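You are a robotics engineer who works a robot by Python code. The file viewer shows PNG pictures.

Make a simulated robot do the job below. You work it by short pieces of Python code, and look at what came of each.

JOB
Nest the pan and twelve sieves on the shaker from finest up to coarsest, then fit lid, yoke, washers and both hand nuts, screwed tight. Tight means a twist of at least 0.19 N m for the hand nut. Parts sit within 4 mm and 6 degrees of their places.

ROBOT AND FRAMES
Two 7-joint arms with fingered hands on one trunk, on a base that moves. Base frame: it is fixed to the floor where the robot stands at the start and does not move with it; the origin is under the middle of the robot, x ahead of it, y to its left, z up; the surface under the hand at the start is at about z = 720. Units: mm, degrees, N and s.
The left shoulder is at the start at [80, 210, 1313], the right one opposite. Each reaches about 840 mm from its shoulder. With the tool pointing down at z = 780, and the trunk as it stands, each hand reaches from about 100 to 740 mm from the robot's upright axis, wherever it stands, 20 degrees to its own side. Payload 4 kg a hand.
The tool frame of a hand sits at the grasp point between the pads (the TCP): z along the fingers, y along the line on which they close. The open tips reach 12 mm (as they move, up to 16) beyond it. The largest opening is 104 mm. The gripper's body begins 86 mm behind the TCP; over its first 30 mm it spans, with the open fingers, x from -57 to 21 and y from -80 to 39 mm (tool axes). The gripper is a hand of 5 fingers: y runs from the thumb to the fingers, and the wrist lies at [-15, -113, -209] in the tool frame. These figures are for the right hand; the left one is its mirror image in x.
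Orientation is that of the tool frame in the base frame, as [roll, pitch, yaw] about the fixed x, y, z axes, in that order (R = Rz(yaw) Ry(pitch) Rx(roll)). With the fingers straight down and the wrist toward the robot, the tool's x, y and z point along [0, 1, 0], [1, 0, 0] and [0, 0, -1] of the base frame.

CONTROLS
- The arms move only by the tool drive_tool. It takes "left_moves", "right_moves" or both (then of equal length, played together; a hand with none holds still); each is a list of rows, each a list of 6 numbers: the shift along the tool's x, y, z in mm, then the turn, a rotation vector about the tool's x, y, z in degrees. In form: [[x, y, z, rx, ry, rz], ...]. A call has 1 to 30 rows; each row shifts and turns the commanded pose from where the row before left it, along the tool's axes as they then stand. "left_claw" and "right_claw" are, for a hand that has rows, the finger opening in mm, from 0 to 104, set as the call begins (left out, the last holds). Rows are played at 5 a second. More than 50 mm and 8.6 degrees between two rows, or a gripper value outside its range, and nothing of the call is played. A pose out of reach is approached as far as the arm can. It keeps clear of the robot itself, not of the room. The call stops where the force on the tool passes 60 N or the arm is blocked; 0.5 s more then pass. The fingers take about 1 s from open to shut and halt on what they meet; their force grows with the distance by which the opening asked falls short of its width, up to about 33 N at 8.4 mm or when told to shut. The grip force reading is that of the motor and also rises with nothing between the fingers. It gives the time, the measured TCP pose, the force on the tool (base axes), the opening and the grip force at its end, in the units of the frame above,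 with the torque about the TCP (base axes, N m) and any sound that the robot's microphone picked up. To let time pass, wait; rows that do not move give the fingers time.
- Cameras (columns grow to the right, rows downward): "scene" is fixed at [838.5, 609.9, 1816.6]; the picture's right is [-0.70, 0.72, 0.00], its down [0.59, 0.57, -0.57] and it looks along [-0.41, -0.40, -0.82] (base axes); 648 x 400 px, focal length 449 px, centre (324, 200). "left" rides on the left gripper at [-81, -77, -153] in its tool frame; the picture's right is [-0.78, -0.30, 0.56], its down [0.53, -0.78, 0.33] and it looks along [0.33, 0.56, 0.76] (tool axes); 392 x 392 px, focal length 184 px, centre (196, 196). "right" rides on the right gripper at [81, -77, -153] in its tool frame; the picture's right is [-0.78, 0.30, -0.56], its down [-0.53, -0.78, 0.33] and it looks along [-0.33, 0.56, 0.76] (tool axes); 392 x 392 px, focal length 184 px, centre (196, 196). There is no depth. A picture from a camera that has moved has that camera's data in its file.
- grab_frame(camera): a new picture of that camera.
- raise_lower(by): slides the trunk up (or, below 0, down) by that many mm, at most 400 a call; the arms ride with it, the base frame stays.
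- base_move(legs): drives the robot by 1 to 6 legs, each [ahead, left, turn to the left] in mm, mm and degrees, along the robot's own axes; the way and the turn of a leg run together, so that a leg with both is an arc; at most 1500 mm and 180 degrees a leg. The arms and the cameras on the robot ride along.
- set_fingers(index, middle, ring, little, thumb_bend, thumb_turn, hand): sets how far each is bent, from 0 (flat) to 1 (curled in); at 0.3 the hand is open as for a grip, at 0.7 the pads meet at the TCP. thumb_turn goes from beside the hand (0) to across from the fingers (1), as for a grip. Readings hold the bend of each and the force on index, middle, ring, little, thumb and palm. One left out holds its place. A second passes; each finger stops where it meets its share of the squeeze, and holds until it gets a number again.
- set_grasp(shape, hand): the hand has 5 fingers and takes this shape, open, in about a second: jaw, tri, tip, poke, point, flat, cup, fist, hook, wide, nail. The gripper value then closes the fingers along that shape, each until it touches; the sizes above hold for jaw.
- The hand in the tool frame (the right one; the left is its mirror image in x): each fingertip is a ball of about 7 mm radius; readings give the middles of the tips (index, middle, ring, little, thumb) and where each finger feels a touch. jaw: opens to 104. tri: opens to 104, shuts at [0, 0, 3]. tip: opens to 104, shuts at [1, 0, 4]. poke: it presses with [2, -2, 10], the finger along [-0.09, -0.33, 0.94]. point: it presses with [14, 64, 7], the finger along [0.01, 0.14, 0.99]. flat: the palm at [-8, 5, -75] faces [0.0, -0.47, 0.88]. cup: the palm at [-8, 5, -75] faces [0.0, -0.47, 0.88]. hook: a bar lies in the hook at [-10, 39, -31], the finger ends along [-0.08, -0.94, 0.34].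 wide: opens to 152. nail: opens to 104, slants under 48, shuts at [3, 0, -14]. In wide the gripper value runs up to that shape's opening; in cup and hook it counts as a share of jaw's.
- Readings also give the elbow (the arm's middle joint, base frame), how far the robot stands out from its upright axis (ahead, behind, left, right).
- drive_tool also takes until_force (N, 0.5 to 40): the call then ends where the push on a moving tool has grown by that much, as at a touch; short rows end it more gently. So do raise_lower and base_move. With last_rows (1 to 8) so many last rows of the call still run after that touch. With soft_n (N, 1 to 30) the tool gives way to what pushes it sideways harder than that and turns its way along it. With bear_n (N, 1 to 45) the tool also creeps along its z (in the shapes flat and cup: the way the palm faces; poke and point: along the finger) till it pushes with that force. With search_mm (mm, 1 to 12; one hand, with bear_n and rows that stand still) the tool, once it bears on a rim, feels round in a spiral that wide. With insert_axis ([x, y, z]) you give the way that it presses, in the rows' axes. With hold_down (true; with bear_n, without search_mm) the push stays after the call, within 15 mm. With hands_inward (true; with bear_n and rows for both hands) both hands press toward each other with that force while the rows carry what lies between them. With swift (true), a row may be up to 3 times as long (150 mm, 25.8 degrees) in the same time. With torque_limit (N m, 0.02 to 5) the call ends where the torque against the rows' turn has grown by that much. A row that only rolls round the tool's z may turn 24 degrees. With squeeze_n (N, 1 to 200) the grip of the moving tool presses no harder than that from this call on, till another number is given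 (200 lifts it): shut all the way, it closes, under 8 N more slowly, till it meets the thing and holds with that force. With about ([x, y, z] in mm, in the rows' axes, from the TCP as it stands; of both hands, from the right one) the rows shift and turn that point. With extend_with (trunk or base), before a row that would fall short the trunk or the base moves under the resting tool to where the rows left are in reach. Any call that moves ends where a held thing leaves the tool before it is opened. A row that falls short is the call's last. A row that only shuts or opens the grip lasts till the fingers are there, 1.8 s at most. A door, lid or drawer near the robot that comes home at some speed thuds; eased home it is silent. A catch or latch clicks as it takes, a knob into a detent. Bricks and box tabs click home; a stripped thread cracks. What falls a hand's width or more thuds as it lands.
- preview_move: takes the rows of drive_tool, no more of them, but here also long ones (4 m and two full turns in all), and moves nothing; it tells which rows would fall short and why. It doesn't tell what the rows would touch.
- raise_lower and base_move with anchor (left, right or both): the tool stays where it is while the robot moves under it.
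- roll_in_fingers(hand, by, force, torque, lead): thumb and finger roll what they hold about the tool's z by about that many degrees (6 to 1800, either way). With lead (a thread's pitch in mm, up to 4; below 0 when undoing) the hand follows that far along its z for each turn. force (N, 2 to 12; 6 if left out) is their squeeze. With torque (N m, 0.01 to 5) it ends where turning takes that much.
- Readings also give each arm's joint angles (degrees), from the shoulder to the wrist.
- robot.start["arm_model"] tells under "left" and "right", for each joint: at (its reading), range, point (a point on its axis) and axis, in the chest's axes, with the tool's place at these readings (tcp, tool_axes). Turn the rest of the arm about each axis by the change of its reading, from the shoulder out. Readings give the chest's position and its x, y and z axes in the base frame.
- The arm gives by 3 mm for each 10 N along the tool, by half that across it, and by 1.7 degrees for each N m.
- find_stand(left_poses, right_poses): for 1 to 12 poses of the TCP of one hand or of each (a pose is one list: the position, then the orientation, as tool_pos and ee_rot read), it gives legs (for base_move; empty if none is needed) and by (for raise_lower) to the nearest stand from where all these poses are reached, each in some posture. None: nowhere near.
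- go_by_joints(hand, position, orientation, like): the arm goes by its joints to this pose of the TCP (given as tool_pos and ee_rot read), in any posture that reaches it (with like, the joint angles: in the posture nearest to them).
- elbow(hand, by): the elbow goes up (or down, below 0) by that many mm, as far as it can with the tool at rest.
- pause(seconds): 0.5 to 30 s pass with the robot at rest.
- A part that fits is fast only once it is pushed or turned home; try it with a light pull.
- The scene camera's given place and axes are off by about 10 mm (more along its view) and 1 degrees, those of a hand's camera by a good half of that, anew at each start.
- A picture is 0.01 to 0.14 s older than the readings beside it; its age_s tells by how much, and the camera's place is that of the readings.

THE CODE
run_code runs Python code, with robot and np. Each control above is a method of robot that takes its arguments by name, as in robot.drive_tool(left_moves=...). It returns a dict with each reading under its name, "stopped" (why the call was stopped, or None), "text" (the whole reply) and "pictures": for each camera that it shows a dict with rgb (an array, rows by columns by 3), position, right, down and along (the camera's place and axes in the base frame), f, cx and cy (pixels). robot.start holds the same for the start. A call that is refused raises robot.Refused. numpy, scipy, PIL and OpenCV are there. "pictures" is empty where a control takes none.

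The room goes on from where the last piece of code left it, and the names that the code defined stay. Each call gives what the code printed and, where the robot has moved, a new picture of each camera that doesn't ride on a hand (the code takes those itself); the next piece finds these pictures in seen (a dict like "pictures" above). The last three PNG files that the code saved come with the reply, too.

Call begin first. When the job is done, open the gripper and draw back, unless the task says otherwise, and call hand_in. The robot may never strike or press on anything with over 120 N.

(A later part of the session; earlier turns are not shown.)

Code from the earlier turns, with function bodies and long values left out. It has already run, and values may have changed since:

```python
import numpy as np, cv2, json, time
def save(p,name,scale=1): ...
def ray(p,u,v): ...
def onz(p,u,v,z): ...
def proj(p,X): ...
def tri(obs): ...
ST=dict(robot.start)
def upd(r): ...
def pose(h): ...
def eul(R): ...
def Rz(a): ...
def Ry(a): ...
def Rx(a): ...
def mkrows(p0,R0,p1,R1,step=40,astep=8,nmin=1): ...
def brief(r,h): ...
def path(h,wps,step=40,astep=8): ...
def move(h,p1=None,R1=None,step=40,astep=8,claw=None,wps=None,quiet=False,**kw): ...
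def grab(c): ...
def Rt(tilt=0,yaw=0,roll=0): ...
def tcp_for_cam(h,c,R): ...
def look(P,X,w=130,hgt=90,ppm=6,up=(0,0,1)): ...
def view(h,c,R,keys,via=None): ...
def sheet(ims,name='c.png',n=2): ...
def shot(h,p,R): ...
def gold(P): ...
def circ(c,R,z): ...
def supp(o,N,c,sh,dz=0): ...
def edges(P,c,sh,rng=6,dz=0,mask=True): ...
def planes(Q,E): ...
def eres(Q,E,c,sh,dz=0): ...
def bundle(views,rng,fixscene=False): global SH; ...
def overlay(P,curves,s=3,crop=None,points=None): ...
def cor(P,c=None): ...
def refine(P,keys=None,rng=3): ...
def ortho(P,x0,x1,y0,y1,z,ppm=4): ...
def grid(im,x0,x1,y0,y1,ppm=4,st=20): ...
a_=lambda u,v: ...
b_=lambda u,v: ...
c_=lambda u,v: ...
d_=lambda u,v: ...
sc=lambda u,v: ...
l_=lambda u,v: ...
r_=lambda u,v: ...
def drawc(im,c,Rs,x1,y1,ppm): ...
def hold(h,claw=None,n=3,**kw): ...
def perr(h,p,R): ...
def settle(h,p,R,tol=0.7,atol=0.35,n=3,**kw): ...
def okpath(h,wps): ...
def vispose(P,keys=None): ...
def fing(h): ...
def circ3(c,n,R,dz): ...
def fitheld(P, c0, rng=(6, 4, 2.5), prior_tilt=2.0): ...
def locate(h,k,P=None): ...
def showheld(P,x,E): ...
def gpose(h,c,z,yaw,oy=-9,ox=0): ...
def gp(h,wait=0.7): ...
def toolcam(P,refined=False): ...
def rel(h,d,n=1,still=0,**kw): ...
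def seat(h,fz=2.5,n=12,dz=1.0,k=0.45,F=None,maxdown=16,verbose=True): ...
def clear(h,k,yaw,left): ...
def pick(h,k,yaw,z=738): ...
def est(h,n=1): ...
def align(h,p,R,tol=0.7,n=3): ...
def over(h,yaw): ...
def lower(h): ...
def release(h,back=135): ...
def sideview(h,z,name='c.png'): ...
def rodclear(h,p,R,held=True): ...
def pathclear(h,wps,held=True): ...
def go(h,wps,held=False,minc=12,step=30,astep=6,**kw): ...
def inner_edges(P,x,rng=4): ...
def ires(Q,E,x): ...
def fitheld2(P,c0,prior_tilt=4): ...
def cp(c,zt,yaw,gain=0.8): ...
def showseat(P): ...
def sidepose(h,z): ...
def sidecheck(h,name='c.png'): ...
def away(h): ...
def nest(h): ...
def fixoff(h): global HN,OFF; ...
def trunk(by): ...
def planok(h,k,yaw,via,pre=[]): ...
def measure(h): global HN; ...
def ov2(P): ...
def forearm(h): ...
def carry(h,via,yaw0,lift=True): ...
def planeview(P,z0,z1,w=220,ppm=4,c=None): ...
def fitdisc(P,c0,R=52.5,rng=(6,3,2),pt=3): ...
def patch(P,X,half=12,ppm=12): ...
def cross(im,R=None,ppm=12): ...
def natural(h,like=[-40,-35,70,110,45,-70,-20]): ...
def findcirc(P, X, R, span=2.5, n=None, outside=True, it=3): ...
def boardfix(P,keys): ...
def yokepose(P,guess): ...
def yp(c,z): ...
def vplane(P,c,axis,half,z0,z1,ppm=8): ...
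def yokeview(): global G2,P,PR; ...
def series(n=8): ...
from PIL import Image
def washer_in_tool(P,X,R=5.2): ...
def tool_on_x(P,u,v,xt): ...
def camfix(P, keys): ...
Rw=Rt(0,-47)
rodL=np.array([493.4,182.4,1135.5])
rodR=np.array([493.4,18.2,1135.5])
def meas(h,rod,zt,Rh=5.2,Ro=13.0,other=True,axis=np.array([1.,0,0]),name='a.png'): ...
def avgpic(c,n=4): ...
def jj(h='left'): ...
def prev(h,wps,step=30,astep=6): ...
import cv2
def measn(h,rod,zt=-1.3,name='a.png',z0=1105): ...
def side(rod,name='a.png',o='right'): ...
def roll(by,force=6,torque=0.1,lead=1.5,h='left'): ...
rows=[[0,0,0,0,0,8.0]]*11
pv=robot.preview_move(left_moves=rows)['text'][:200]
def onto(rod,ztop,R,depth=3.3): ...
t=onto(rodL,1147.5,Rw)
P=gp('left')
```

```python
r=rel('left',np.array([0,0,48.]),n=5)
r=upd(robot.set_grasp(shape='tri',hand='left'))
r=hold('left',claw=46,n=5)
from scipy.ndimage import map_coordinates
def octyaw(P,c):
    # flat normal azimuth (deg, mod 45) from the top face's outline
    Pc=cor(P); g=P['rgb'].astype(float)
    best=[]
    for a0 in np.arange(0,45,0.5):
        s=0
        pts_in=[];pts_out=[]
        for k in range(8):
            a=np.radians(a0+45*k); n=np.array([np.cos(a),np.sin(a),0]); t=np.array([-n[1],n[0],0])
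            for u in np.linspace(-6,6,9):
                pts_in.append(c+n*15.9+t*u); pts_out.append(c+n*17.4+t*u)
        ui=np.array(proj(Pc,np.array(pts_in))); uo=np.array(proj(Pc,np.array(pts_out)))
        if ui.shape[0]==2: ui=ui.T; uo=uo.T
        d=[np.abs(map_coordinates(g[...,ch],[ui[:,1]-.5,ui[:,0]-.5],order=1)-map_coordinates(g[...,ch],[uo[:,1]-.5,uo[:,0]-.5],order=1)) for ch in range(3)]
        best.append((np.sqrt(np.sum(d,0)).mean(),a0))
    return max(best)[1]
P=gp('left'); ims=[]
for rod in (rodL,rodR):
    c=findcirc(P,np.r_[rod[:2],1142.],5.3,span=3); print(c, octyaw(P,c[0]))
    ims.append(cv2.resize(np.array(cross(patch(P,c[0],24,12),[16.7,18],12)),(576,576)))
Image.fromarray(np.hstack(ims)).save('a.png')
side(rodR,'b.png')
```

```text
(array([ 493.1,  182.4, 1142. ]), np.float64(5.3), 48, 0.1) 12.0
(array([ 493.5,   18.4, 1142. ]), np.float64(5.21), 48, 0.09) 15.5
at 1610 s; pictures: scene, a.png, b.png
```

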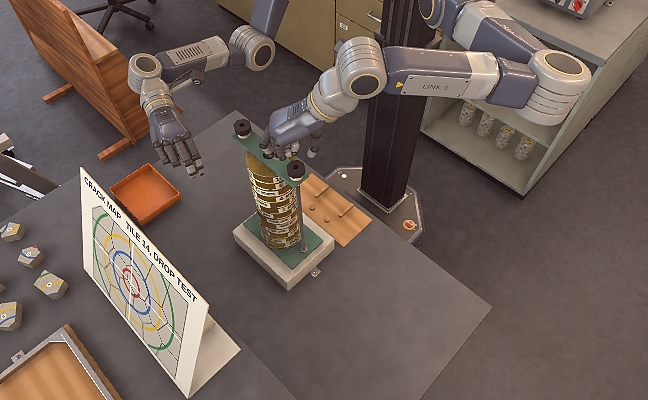

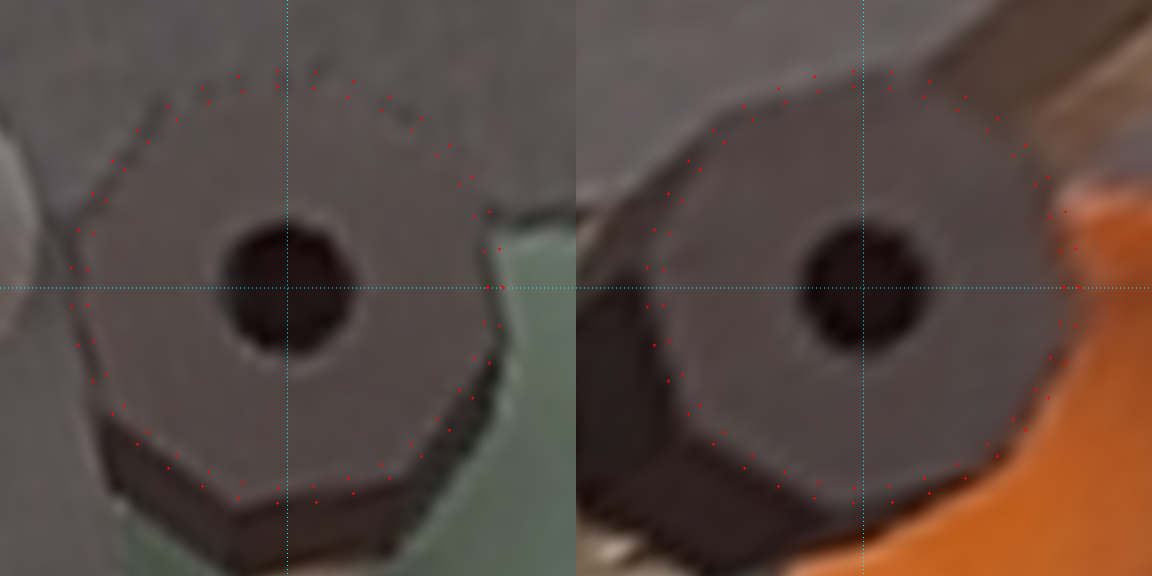

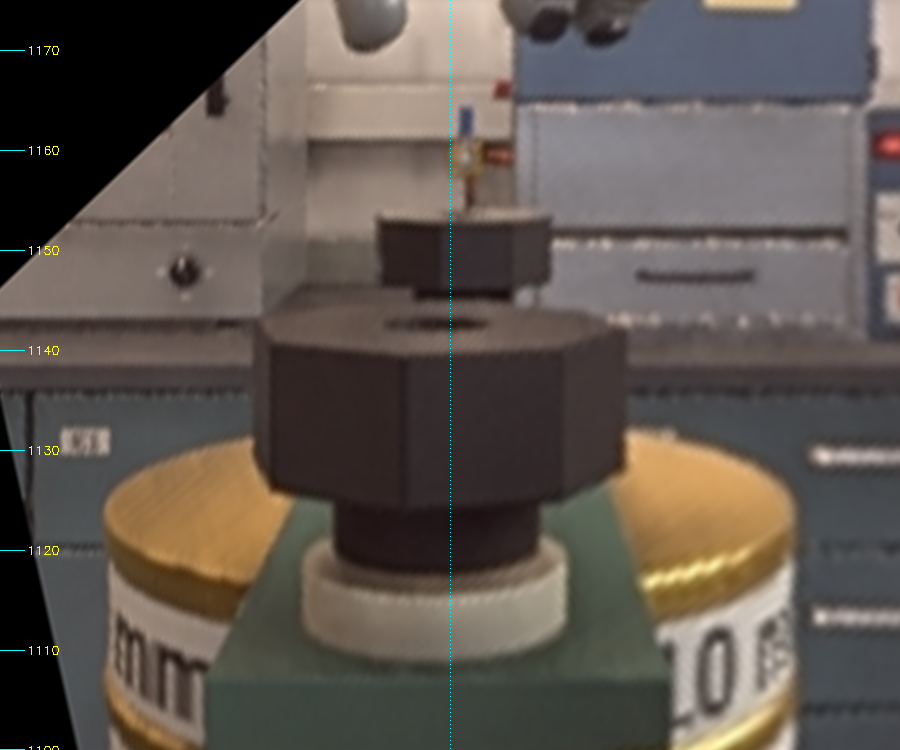

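```python
Rg=Rt(0,-33)
r=move('left',rodL+[0,0,42],Rg,step=10,astep=7)
t=onto(rodL,1142.0,Rg,depth=2.5)
def tq(n=4):
    T=[];F=[]
    for i in range(n):
        r=hold('left',n=2); T.append(r['left_torque']); F.append(r['left_mean force'])
    return np.mean(T,0),np.mean(F,0)
T0,F0=tq(6); print('free',T0.round(3).tolist(),F0)
r=hold('left',claw=0,n=6,squeeze_n=22); brief(r,'left'); fing('left')
T,F=tq(); print('gripped',T.round(3).tolist(),F)
def tighten(target,maxdeg=60,step=3.0):
    tot=0
    while tot<maxdeg:
        F=np.array(ST['left_mean force']); p,R=pose('left')
        d=np.clip(F*0.25,-0.5,0.5)*(np.abs(F)>1.0); d[2]=np.clip((F[2]-1)*0.15,-0.4,0.4)*(abs(F[2]-1)>1.5)
        dt=R.T@d
        r=upd(robot.drive_tool(left_moves=[[float(dt[0]),float(dt[1]),float(dt[2]),0,0,step],[0]*6]))
        snd=[l for l in r['text'].split('\n') if 'sound' in l or 'heard' in l or 'stopped' in l]
        tot+=step; T,F=tq(3)
        print(round(tot,1),'yaw',ST['left_ee_rot'][2],'Tz',round(T[2]-T0[2],3),'F',F,'ff',ST['left_finger forces'][:5],snd)
        if T[2]-T0[2]>=target: return True
    return False
print(tighten(0.15,maxdeg=45))
side(rodL,'b.png')
```

```text
left t 1610.6 stop: None pos [494.6, 181.4, 1176.5] rot [179.9, 0.0, 56.9] F [-0.1, 0.1, 0.1] T [0.01, 0.01, 0.01] w 46.9 gf 0.1
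(array([-1.3, -2.2, 35. ]), array([ 492.1,  182.3, 1142. ]), np.float64(5.43), 43, 0.13)
(array([ 1.1,  0.1, 20.2]), array([ 492. ,  181.3, 1142. ]), np.float64(5.35), 48, 0.12)
None
(array([-0.1,  0.3, -3.2]), array([ 492.2,  181.9, 1142. ]), np.float64(5.46), 48, 0.07)
[61.8, 93.1, -87.9, 106.8, 84.8, -54.9, 14.4] [204.2, 482.9, 1344.8] [ 492.1  183.9 1137.8]
free [-0.003, 0.003, 0.01] [-0.1  0.1 -0.1]
left t 1620.6 stop: None pos [492.5, 184.2, 1137.8] rot [179.8, 0.1, 56.7] F [1.9, -0.3, -0.5] T [0.0, 0.0, 0.09] w 28.2 gf 22.1
  ff [11.8, 8.1, 0.1, 0.1, 19.1, 0.1] tips [[-8.8, 22.3, 4.1], [10.1, 21.3, 3.9], [25.3, -6.3, -63.7], [35.4, -5.5, -68.7], [-0.7, -22.6, 2.2]] w 28.2
   left_touch [[-8.6, 17.9, 4.2], [6.0, 16.8, 3.8], None, None, [-0.9, -17.7, 2.4]]
gripped [0.023, -0.01, 0.075] [1.5 0.7 0. ]
3.0 yaw 54.1 Tz 0.217 F [1.8 1.4 0.1] ff [11.8, 10.9, 0.1, 0.0, 19.4] []
True
at 1625 s; pictures: scene, b.png
```

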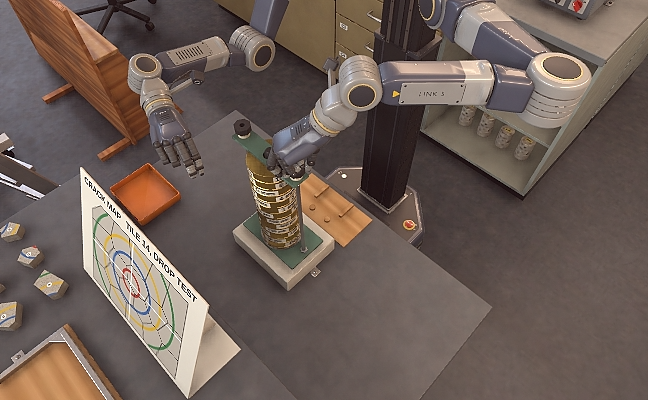

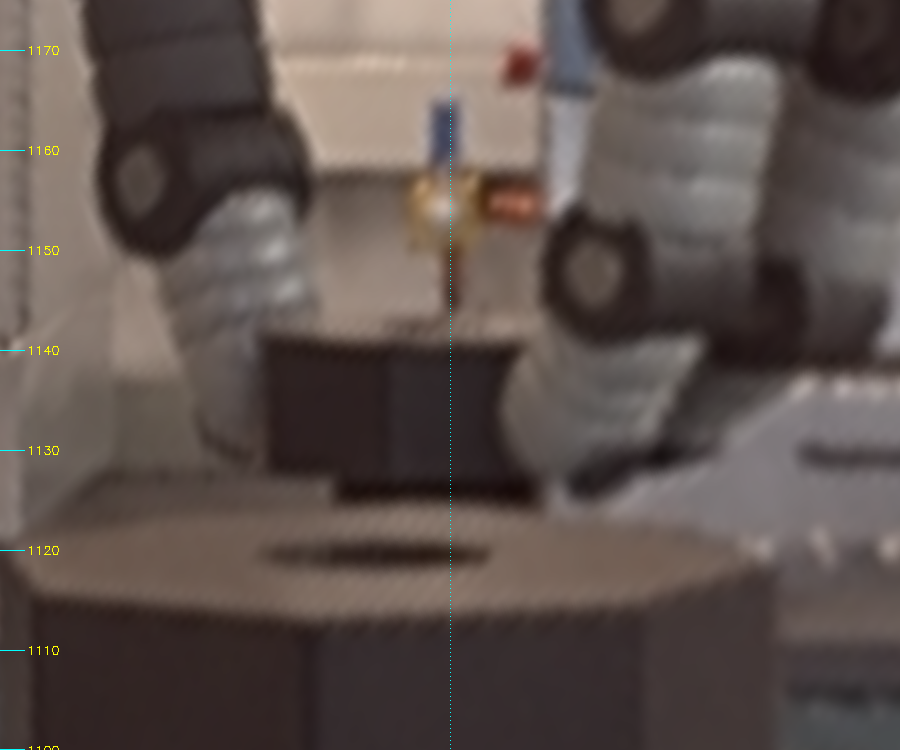

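```python
print(tighten(0.29,maxdeg=30,step=1.0))
T,F=tq(6); print((T-T0).round(3).tolist(),F)
P=gp('left'); c=findcirc(P,np.r_[rodL[:2],1142.],5.3,span=3); print(c,octyaw(P,c[0]))
side(rodL,'b.png')
```

```text
1.0 yaw 53.6 Tz 0.227 F [ 0.8  0.9 -0. ] ff [11.7, 11.3, 0.0, 0.0, 20.5] []
2.0 yaw 52.6 Tz 0.257 F [0.  0.6 0.2] ff [11.8, 11.4, 0.0, 0.1, 20.7] []
3.0 yaw 51.5 Tz 0.26 F [0.  0.8 0.2] ff [11.8, 11.5, 0.1, 0.0, 20.6] []
4.0 yaw 50.5 Tz 0.277 F [ 0.   0.4 -0.1] ff [11.0, 11.4, 0.1, 0.0, 19.7] []
5.0 yaw 49.6 Tz 0.287 F [ 0.2  0.5 -0.1] ff [10.9, 11.7, 0.1, 0.1, 19.6] []
6.0 yaw 48.5 Tz 0.303 F [ 2.1 -0.3  1.7] ff [12.4, 12.4, 0.0, 0.0, 19.6] []
True
[-0.012, -0.015, 0.282] [ 2.6 -0.2  1.7]
(array([ 492.4,  182.3, 1142. ]), np.float64(5.4), 48, 0.1) 4.5
at 1641 s; pictures: scene, b.png
```

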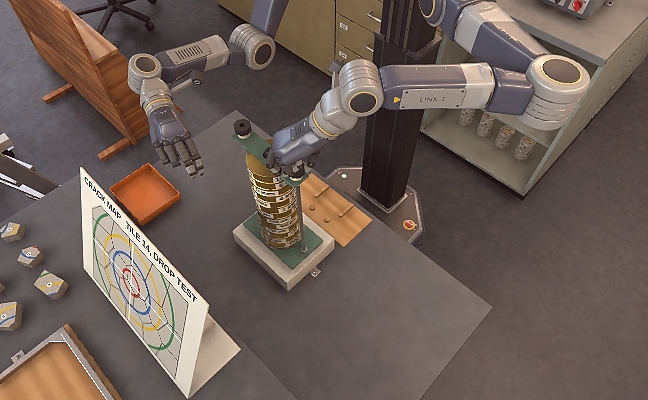

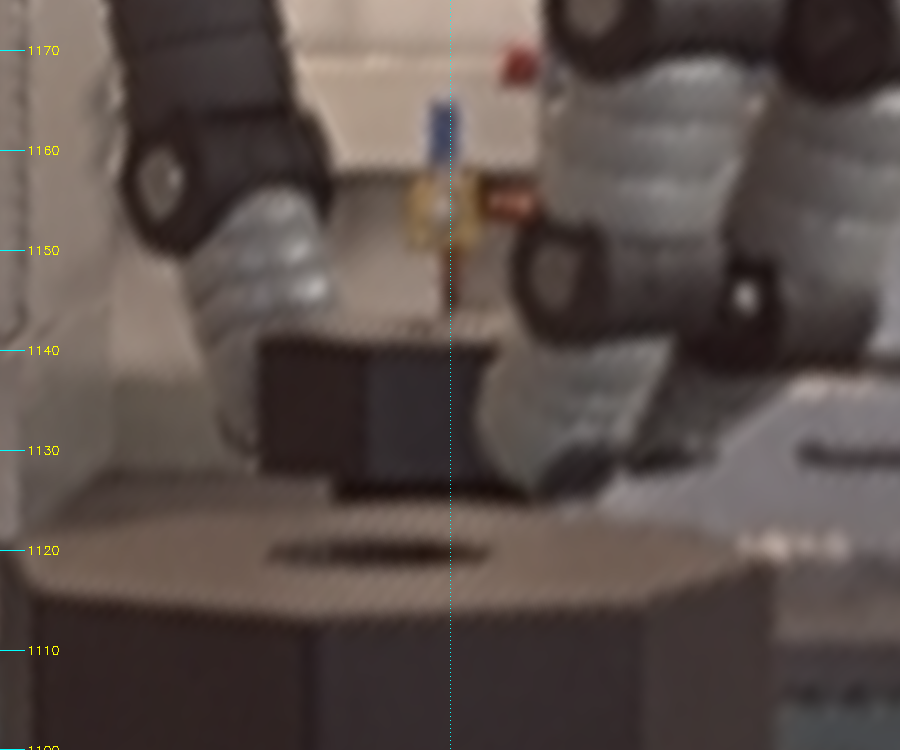

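```python
r=upd(robot.drive_tool(left_moves=[[0,0,0,0,0,-2.0],[0]*6]))
r=hold('left',claw=48,n=6); fing('left')
r=rel('left',np.array([0,0,45.]),n=5)
Rg=Rt(0,-29.5)
wps=[(np.array([490,100,1186.]),Rg),(rodR+[0,0,46],Rg)]
print(prev('left',wps)[1][:30])
r=move('left',wps=wps,step=20,astep=6); jj()
P=gp('left')
for rod in (rodL,rodR):
    try:
        c=findcirc(P,np.r_[rod[:2],1142.],5.3,span=3); print(c, octyaw(P,c[0]))
    except Exception as e: print(e)
t=onto(rodR,1142.0,Rg,depth=2.5)
side(rodR,'b.png')
```

```text
ff [0.0, 0.0, 0.1, 0.0, 0.1, 0.0] tips [[-8.0, 31.3, 4.0], [9.2, 32.7, 4.2], [25.1, -7.6, -55.3], [36.0, -8.6, -60.9], [-0.5, -32.2, 2.9]] w 48.7
   left_touch [[-9.2, 17.7, 4.1], [5.5, 18.0, 4.4], None, None, [0.2, -16.7, 3.0]]
every row is in reach
left fin
left t 1647.5 stop: None pos [492.4, 19.6, 1179.8] rot [-179.9, 0.0, 60.4] F [-0.1, 0.1, 0.3] T [-0.02, -0.03, 0.02] w 48.7 gf 0.1
[30.9, 99.9, -86.2, 102.4, 73.7, -65.1, 48.0] [324.9, 380.5, 1385.8] [ 492.4   19.6 1179.8]
(array([ 492.2,  183.2, 1142. ]), np.float64(5.28), 48, 0.12) 3.5
(array([ 492.8,   19.1, 1142. ]), np.float64(5.28), 48, 0.06) 20.0
(array([-1. , -0.3, 39.2]), array([ 492.9,   19.1, 1142. ]), np.float64(5.32), 48, 0.08)
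(array([ 1.4, -1.3, 18. ]), array([ 492.7,   18.3, 1142. ]), np.float64(5.33), 47, 0.12)
None
(array([ 0.7, -0. , -1.1]), array([ 493.7,   19. , 1142. ]), np.float64(5.41), 48, 0.11)
[30.5, 95.4, -91.7, 103.4, 66.8, -61.4, 51.1] [328.1, 377.7, 1369.0] [ 491.9   18.6 1140.3]
at 1653 s; pictures: scene, b.png
```

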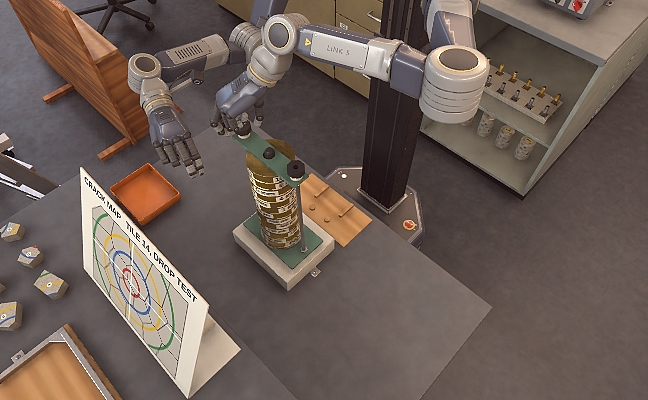

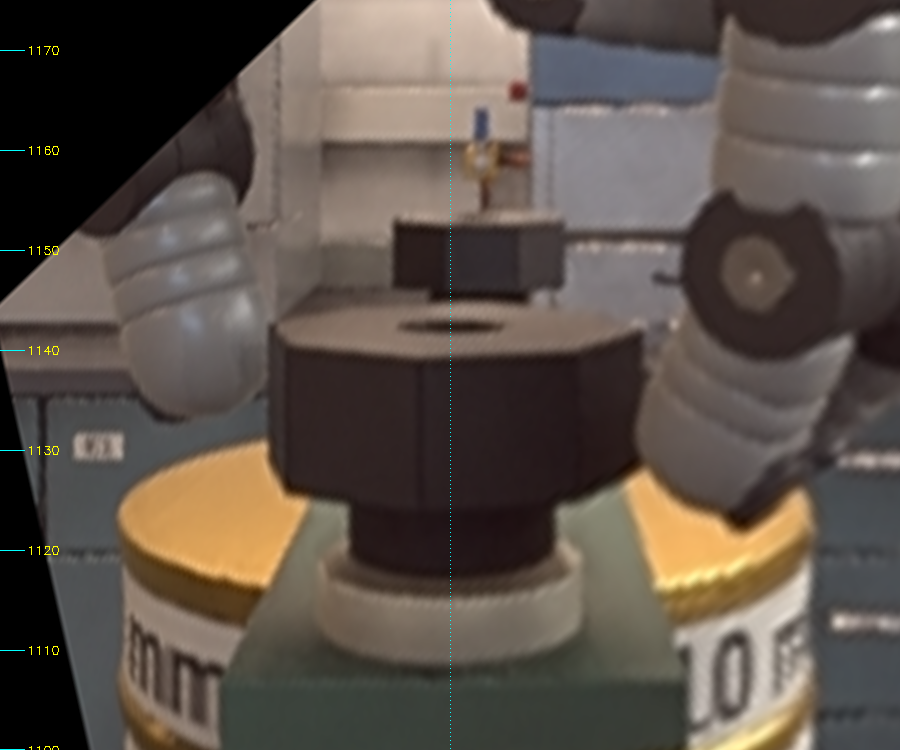

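```python
r=rel('left',np.array([0,0,-1.5]),n=1)
T0,F0=tq(6); print('free',T0.round(3).tolist(),F0)
r=hold('left',claw=0,n=6,squeeze_n=22); brief(r,'left'); fing('left')
T,F=tq(); print('gripped',T.round(3).tolist(),F)
print(tighten(0.19,maxdeg=60,step=2.5))
print(tighten(0.29,maxdeg=25,step=1.0))
T,F=tq(6); print((T-T0).round(3).tolist(),F)
P=gp('left'); c=findcirc(P,np.r_[rodR[:2],1142.],5.3,span=3); print(c,octyaw(P,c[0]))
side(rodR,'b.png')
```

```text
free [0.003, 0.01, -0.005] [ 0.   0.1 -0. ]
left t 1658.5 stop: None pos [492.9, 20.0, 1138.6] rot [-180.0, -0.1, 60.6] F [1.9, -1.0, 0.0] T [-0.06, 0.0, 0.03] w 27.2 gf 21.9
  ff [11.9, 8.9, 0.0, 0.1, 20.0, 0.0] tips [[-8.6, 21.2, 4.0], [8.8, 21.2, 2.3], [25.2, -7.5, -63.1], [35.1, -7.6, -68.4], [-0.9, -22.8, 3.1]] w 27.2
   left_touch [[-8.4, 15.8, 4.3], [6.5, 17.3, 2.9], None, None, [-0.8, -18.4, 3.2]]
gripped [-0.038, -0.025, 0.03] [ 1.9 -0.4  0.2]
2.5 yaw 58.4 Tz 0.092 F [ 1.2 -0.2  2.2] ff [12.4, 9.8, 0.1, 0.1, 20.7] []
5.0 yaw 55.8 Tz 0.178 F [ 0.6 -0.4  2.2] ff [11.1, 11.5, 0.0, 0.0, 21.5] []
7.5 yaw 53.2 Tz 0.242 F [ 0.5 -0.8  1.7] ff [10.5, 10.8, 0.0, 0.1, 21.8] []
True
1.0 yaw 52.2 Tz 0.202 F [-0.3 -1.3  1.7] ff [9.9, 10.5, 0.0, 0.0, 21.5] []
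2.0 yaw 51.7 Tz 0.215 F [-0.8 -1.4  1.6] ff [9.7, 10.0, 0.1, 0.1, 20.8] []
3.0 yaw 50.5 Tz 0.245 F [-0.6 -1.6  1.4] ff [9.8, 10.6, 0.0, 0.0, 21.1] []
4.0 yaw 49.4 Tz 0.252 F [-0.3 -1.2  1.7] ff [9.7, 10.8, 0.1, 0.0, 21.0] []
5.0 yaw 48.3 Tz 0.262 F [-0.  -1.2  1.1] ff [9.6, 11.1, 0.0, 0.0, 21.2] []
6.0 yaw 47.3 Tz 0.225 F [-0.7 -1.8  0. ] ff [10.4, 10.8, 0.0, 0.1, 20.8] []
7.0 yaw 46.6 Tz 0.252 F [-2.2  0.3  0. ] ff [8.1, 10.4, 0.1, 0.0, 21.8] []
8.0 yaw 45.4 Tz 0.232 F [-1.4 -1.   0.2] ff [8.2, 11.2, 0.0, 0.0, 20.3] []
9.0 yaw 44.3 Tz 0.242 F [-2.2 -2.1  0. ] ff [10.3, 11.6, 0.0, 0.0, 21.7] []
10.0 yaw 43.7 Tz 0.248 F [-0.9 -1.2  0.1] ff [10.0, 12.1, 0.0, 0.1, 21.9] []
11.0 yaw 42.7 Tz 0.282 F [-1.   2.   0.2] ff [7.5, 11.8, 0.0, 0.0, 22.2] []
12.0 yaw 41.7 Tz 0.295 F [1.2 1.1 0. ] ff [7.8, 12.9, 0.0, 0.1, 21.1] []
True
[-0.037, -0.027, 0.252] [1.  0.8 0. ]
(array([ 492.6,   18.2, 1142. ]), np.float64(5.37), 48, 0.07) 14.0
at 1696 s; pictures: scene, b.png
```

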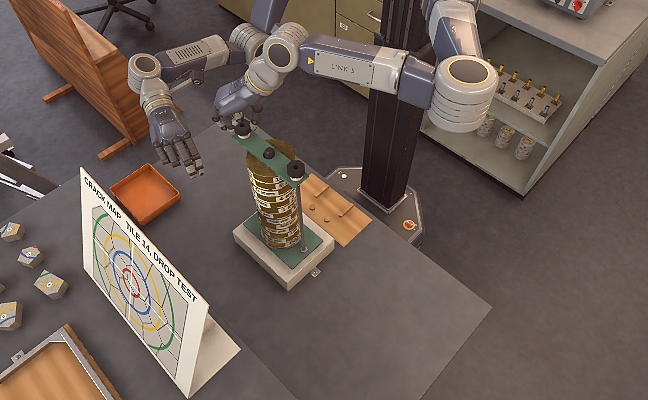

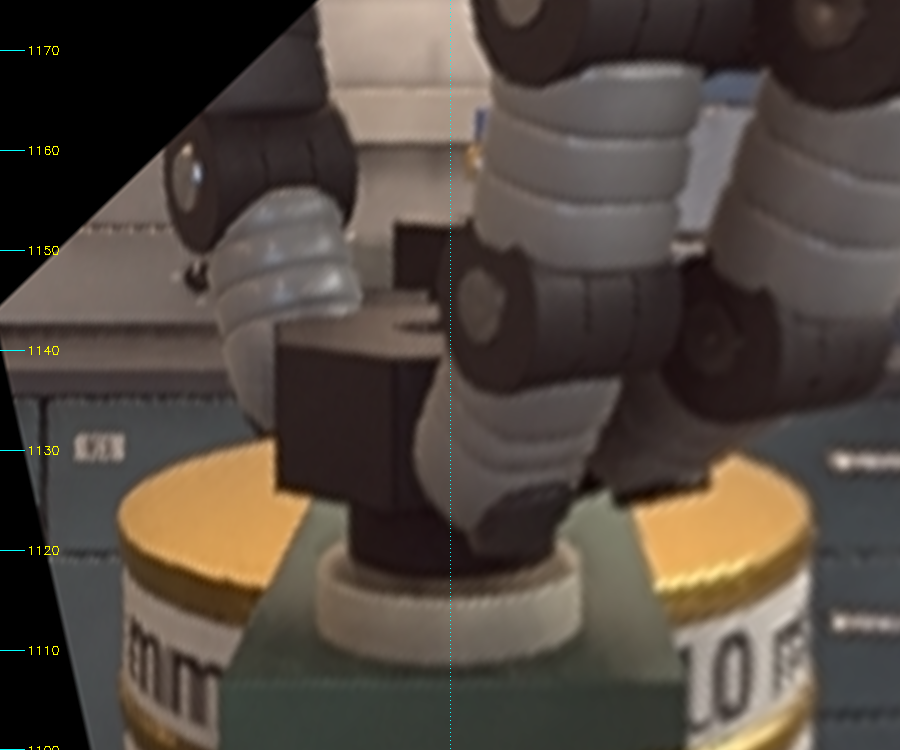

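```python
r=upd(robot.drive_tool(left_moves=[[0,0,0,0,0,-2.0],[0]*6]))
r=hold('left',claw=50,n=6)
r=rel('left',np.array([0,0,32.]),n=4)
Rg=Rt(0,-30)
r=move('left',rodR+[0,0,40],Rg,step=10,astep=6,quiet=True)
P=gp('left'); c=findcirc(P,np.r_[rodR[:2],1142.],5.3,span=3); a=octyaw(P,c[0]); print(c,a)
side(rodR,'a.png')
t=onto(rodR,1142.0,Rg,depth=3.0)
T0,F0=tq(6); print('free',T0.round(3).tolist(),F0)
r=hold('left',claw=0,n=6,squeeze_n=28); brief(r,'left'); fing('left')
T,F=tq(); print('gripped',T.round(3).tolist(),F)
print(tighten(0.305,maxdeg=14,step=1.5))
T,F=tq(6); print((T-T0).round(3).tolist(),F)
side(rodR,'b.png')
```

```text
(array([ 492.6,   18.3, 1142. ]), np.float64(5.35), 48, 0.06) 0.5
(array([ 1.8, -2. , 35.4]), array([ 492.6,   18.3, 1142. ]), np.float64(5.36), 48, 0.06)
(array([-0.7, -0.5, 17.2]), array([ 492.7,   19.3, 1142. ]), np.float64(5.41), 48, 0.1)
None
(array([ 0.1,  0.4, -1.9]), array([ 492.8,   19.3, 1142. ]), np.float64(5.44), 48, 0.07)
[30.8, 97.8, -92.8, 103.5, 68.8, -59.4, 50.8] [324.5, 381.2, 1376.8] [ 492.5   18.8 1137.9]
free [0.015, -0.005, -0.01] [-0.1 -0.1  0.1]
left t 1712.8 stop: None pos [492.8, 19.1, 1137.7] rot [179.8, -0.1, 59.7] F [2.3, 1.5, -0.2] T [-0.01, -0.07, 0.02] w 24.3 gf 27.2
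  ff [15.1, 11.4, 0.0, 0.0, 26.1, 0.0] tips [[-9.3, 21.6, 3.9], [8.9, 19.5, 3.8], [25.0, -6.2, -64.5], [36.8, -6.0, -69.9], [0.0, -21.3, 3.4]] w 24.3
   left_touch [[-7.5, 17.1, 4.5], [6.4, 17.0, 5.4], None, None, [-0.1, -17.4, 3.4]]
gripped [-0.025, -0.032, 0.053] [ 2.   1.1 -0. ]
1.5 yaw 58.6 Tz 0.123 F [ 1.3  0.2 -0.1] ff [15.2, 12.2, 0.0, 0.0, 26.2] []
3.0 yaw 57.4 Tz 0.233 F [ 0.6  2.3 -0. ] ff [14.8, 13.5, 0.0, 0.1, 26.8] []
4.5 yaw 56.0 Tz 0.297 F [ 0.2 -0.1 -0.2] ff [15.6, 13.4, 0.1, 0.0, 26.4] []
6.0 yaw 54.4 Tz 0.35 F [ 0.2 -0.6  0.2] ff [14.9, 11.5, 0.0, 0.0, 26.1] []
True
[-0.043, -0.07, 0.352] [ 0.2 -0.9  0. ]
at 1726 s; pictures: scene, a.png, b.png
```

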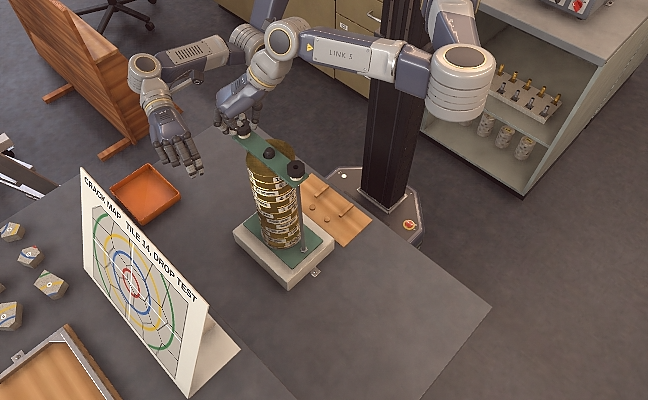

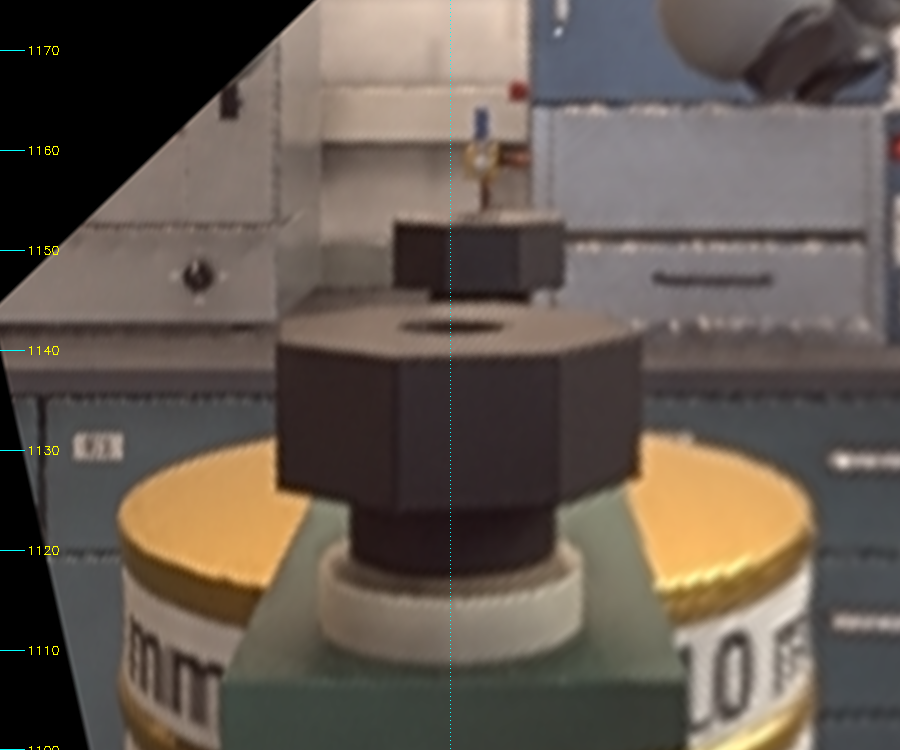

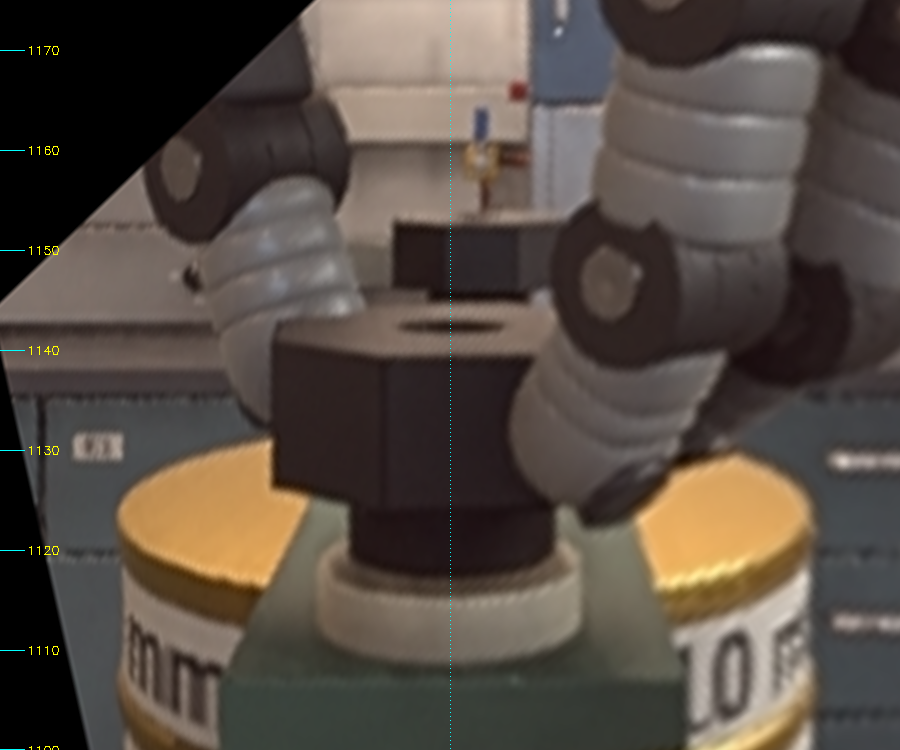

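```python
r=upd(robot.drive_tool(left_moves=[[0,0,0,0,0,-2.0],[0]*6]))
r=hold('left',claw=50,n=6)
r=rel('left',np.array([0,0,45.]),n=5)
Rg=Rt(0,-41.5)
wps=[(np.array([490,100,1186.]),Rg),(rodL+[0,0,46],Rg)]
print(prev('left',wps)[1][:30])
r=move('left',wps=wps,step=20,astep=6); jj()
t=onto(rodL,1142.0,Rg,depth=3.0)
side(rodL,'a.png')
if np.abs(t[:2]).max()<2.5:
    T0,F0=tq(6); print('free',T0.round(3).tolist(),F0)
    r=hold('left',claw=0,n=6,squeeze_n=28); brief(r,'left'); fing('left')
    T,F=tq(); print('gripped',T.round(3).tolist(),F)
    print(tighten(0.29,maxdeg=12,step=1.3))
    T,F=tq(6); print((T-T0).round(3).tolist(),F)
    side(rodL,'b.png')
```

```text
every row is in reach
left fin
left t 1733.3 stop: None pos [494.8, 181.1, 1179.7] rot [-179.9, -0.1, 48.6] F [0.8, 0.7, -0.4] T [0.02, -0.02, 0.0] w 50.0 gf 0.1
[60.8, 93.4, -80.4, 102.3, 94.8, -61.6, 0.7] [210.7, 477.3, 1346.9] [ 494.8  181.1 1179.7]
(array([-1.4, -2.2, 39.2]), array([ 492.6,  183.5, 1142. ]), np.float64(5.31), 48, 0.09)
(array([ 1.,  0., 19.]), array([ 492.8,  182.2, 1142. ]), np.float64(5.41), 48, 0.09)
None
(array([ 2.2, -0.5, -2. ]), array([ 494.2,  183.9, 1142. ]), np.float64(5.38), 48, 0.09)
[61.5, 89.4, -85.9, 104.0, 89.5, -57.1, 1.2] [205.1, 484.3, 1328.4] [ 491.5  180.  1139. ]
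free [0.01, -0.013, 0.0] [ 0.1 -0.2 -0. ]
left t 1743.9 stop: None pos [492.0, 180.5, 1138.2] rot [-180.0, -0.1, 48.4] F [-0.1, -0.4, 0.3] T [0.02, 0.03, -0.06] w 26.5 gf 27.9
  ff [12.2, 13.9, 0.0, 0.0, 25.6, 0.0] tips [[-8.6, 20.0, 4.3], [7.9, 20.8, 4.4], [25.1, -5.7, -65.0], [36.4, -6.5, -70.1], [0.6, -23.9, 2.6]] w 26.5
   left_touch [[-5.9, 17.3, 3.9], [8.0, 17.2, 4.7], None, None, [-0.2, -17.6, 2.6]]
gripped [0.002, -0.01, -0.07] [-0.6 -0.6  0. ]
1.3 yaw 46.9 Tz -0.047 F [ 0.3 -1.5  0.2] ff [12.6, 14.3, 0.0, 0.0, 25.3] []
2.6 yaw 45.8 Tz -0.077 F [ 0.1 -1.7  0.1] ff [10.4, 14.3, 0.0, 0.0, 22.7] []
3.9 yaw 44.6 Tz -0.033 F [-0.1 -1.9  0.1] ff [9.8, 15.1, 0.0, 0.0, 25.1] []
5.2 yaw 43.3 Tz -0.01 F [-0.9 -1.2  0. ] ff [9.8, 11.4, 0.0, 0.0, 19.2] []
6.5 yaw 42.1 Tz 0.113 F [-1.4 -0.   0.1] ff [11.6, 14.4, 0.1, 0.1, 25.1] []
7.8 yaw 40.9 Tz 0.177 F [-0.4  0.7  0.2] ff [10.6, 14.5, 0.0, 0.0, 25.6] []
9.1 yaw 39.8 Tz 0.27 F [-1.4 -0.1  1.5] ff [10.7, 14.8, 0.0, 0.0, 26.7] []
10.4 yaw 38.4 Tz 0.323 F [-0.1  1.1  1.7] ff [8.7, 16.5, 0.0, 0.0, 27.0] []
True
[0.007, 0.003, 0.342] [0.1 1.2 1.7]
at 1769 s; pictures: scene, a.png, b.png
```

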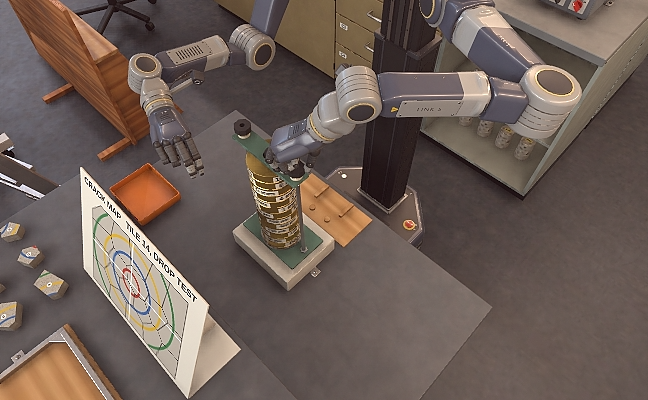

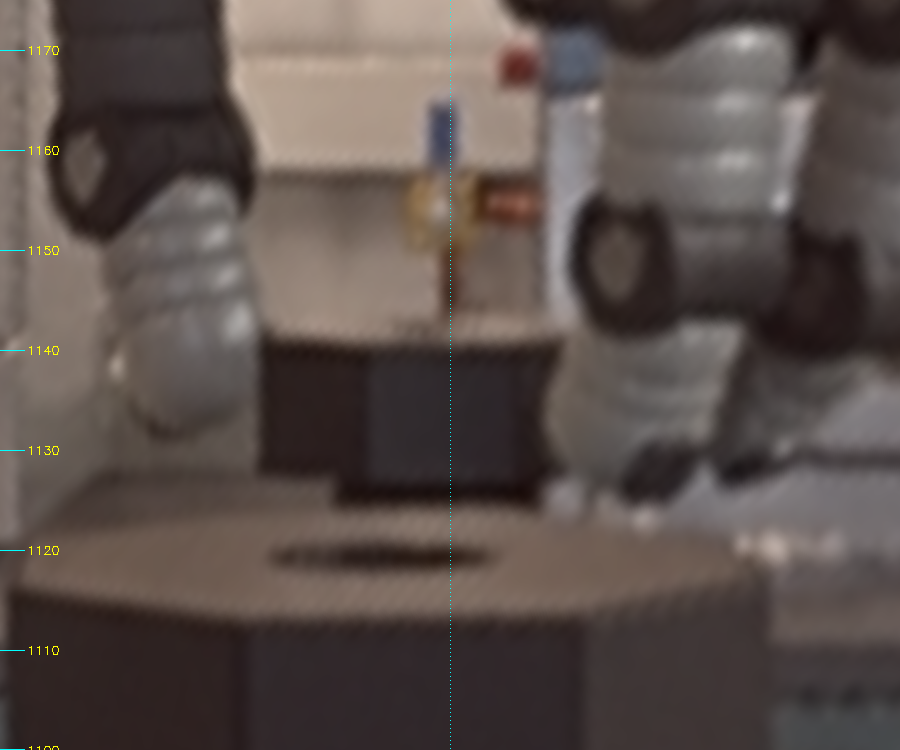

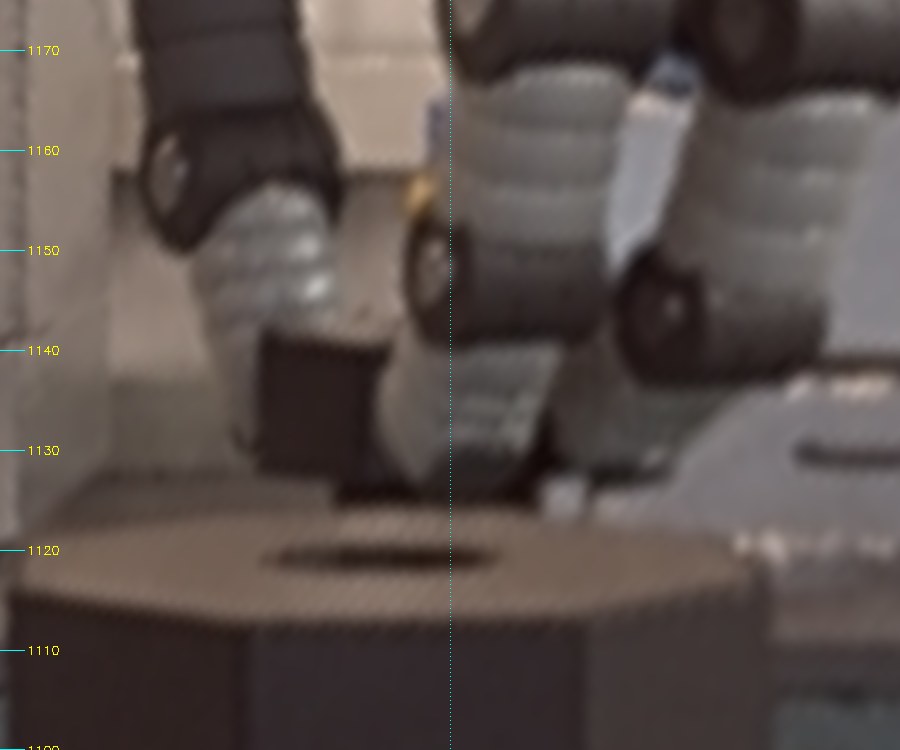

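```python
r=upd(robot.drive_tool(left_moves=[[0,0,0,0,0,-2.0],[0]*6]))
r=hold('left',claw=52,n=6); fing('left')
r=rel('left',np.array([0,0,50.]),n=5)
P=gp('left'); ims=[]
for rod in (rodL,rodR):
    c=findcirc(P,np.r_[rod[:2],1142.],5.3,span=3); print(c, octyaw(P,c[0]))
    ims.append(cv2.resize(np.array(cross(patch(P,c[0],24,12),[16.7,18],12)),(576,576)))
Image.fromarray(np.hstack(ims)).save('a.png')
side(rodR,'b.png')
wps=[(np.array([440,260,1190.]),Rw),(np.array([380,360,1130.]),Rw)]
print(prev('left',wps)[1][:30])
r=move('left',wps=wps,step=20,astep=6); jj()
P=gp('left'); save(P,'c.png',2)
```

```text
ff [0.0, 0.0, 0.0, 0.1, 0.0, 0.0] tips [[-8.9, 31.6, 3.7], [8.9, 33.6, 4.1], [25.2, -7.4, -55.8], [37.1, -8.6, -62.1], [0.3, -34.6, 2.8]] w 52.0
   left_touch [[-6.6, 14.6, 2.5], [8.0, 16.8, 4.0], None, None, [1.5, -17.5, 3.1]]
(array([ 493.4,  181. , 1142. ]), np.float64(5.37), 48, 0.07) 2.0
(array([ 493.9,   16.6, 1142. ]), np.float64(5.21), 48, 0.12) 7.0
every row is in reach
left fin
left t 1776.4 stop: None pos [377.2, 362.3, 1127.4] rot [179.4, -0.1, 43.2] F [0.8, 0.2, 1.0] T [-0.02, -0.02, -0.02] w 52.0 gf 0.0
[98.5, 79.0, -79.8, 105.3, 106.6, -74.3, -42.6] [16.8, 498.3, 1269.2] [ 377.2  362.3 1127.4]
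at 1777 s; pictures: scene, a.png, b.png, c.png
```

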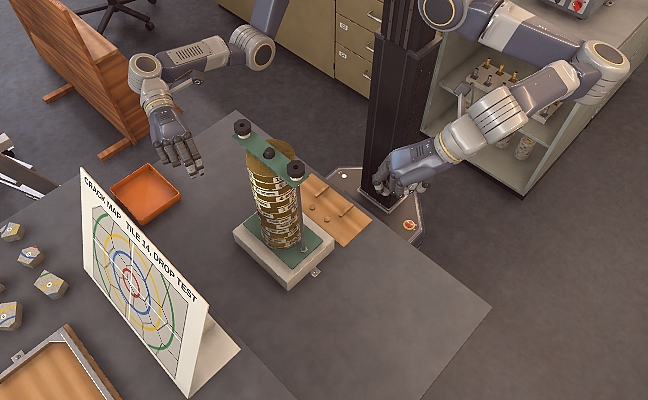

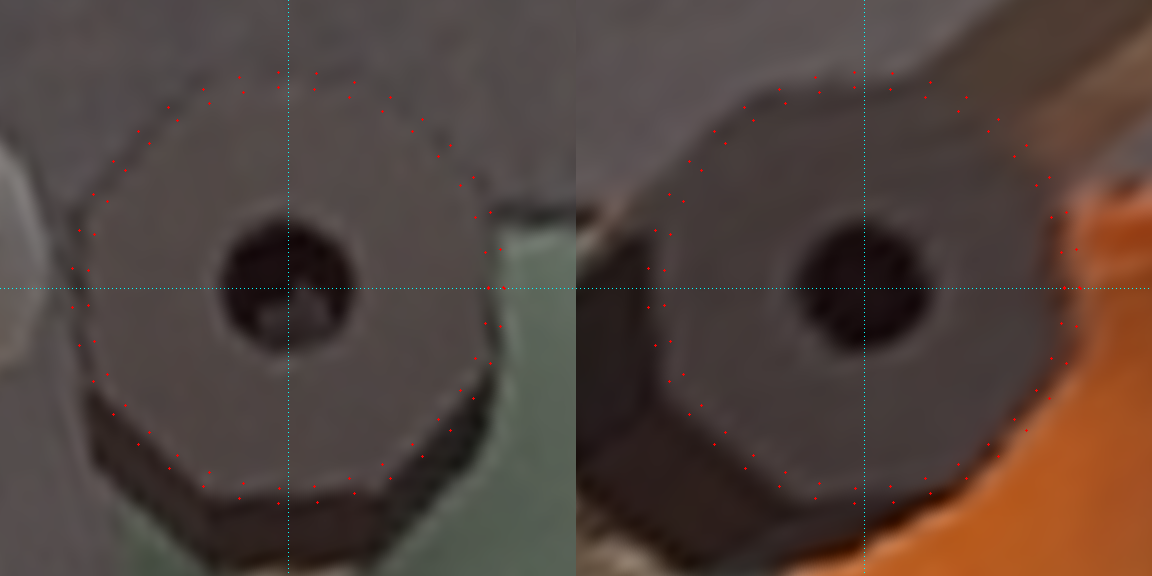

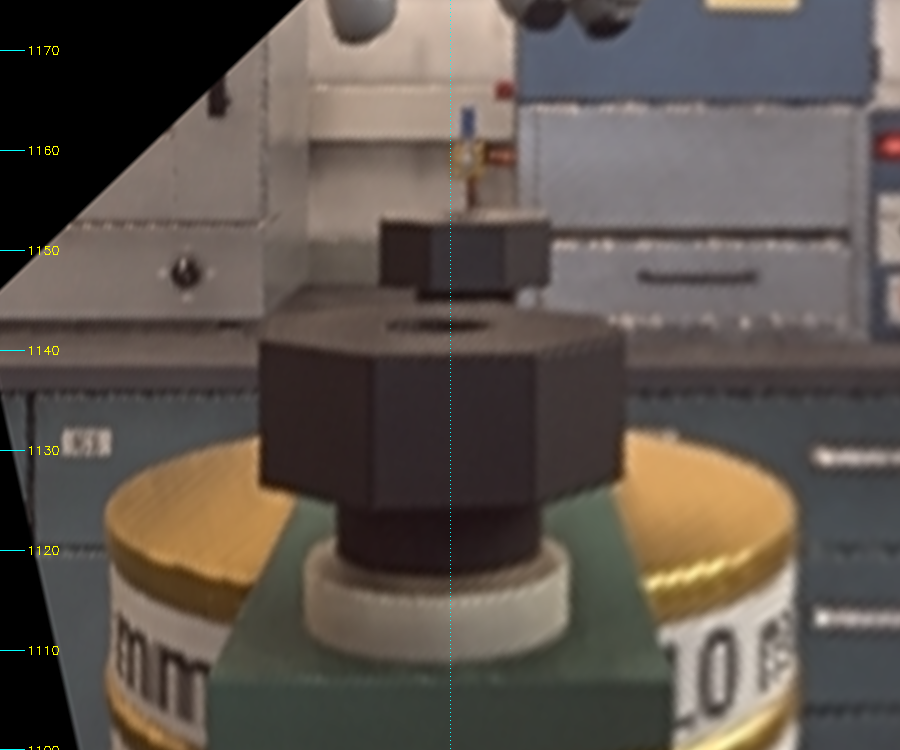

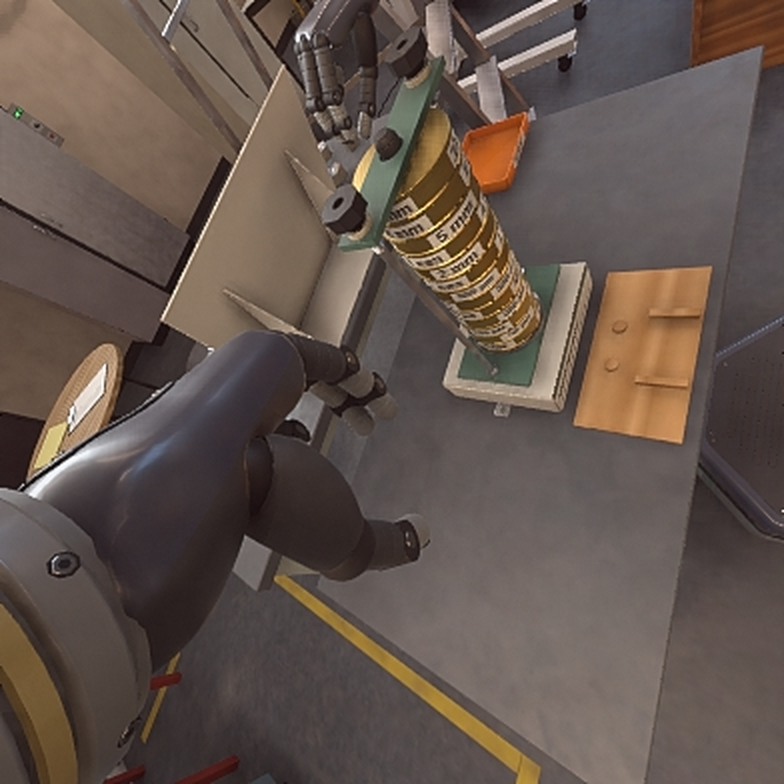

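```python
p,R=pose('right')
wps=[(p+[0,0,-44.5],R)]
print(prev('right',wps,15)[1][:30])
r=move('right',wps=wps,step=10,until_force=4)
robot.pause(seconds=0.7)
Q=avgpic('right',6); print(cor(Q)['position'])
Image.fromarray(vplane(Q,rodR[:2],np.array([1.,0]),40,1085,1150,14)).save('a.png')
save(Q,'b.png',2)
```

```text
every row is in reach
right fi
right t 1780.0 stop: None pos [614.6, -5.2, 1035.1] rot [145.2, 0.0, 162.2] F [-0.4, 0.8, 1.1] T [0.03, 0.02, 0.0] w 10.1 gf 0.1
[ 495.6 -134.4 1120.5]
at 1781 s; pictures: scene, a.png, b.png
```

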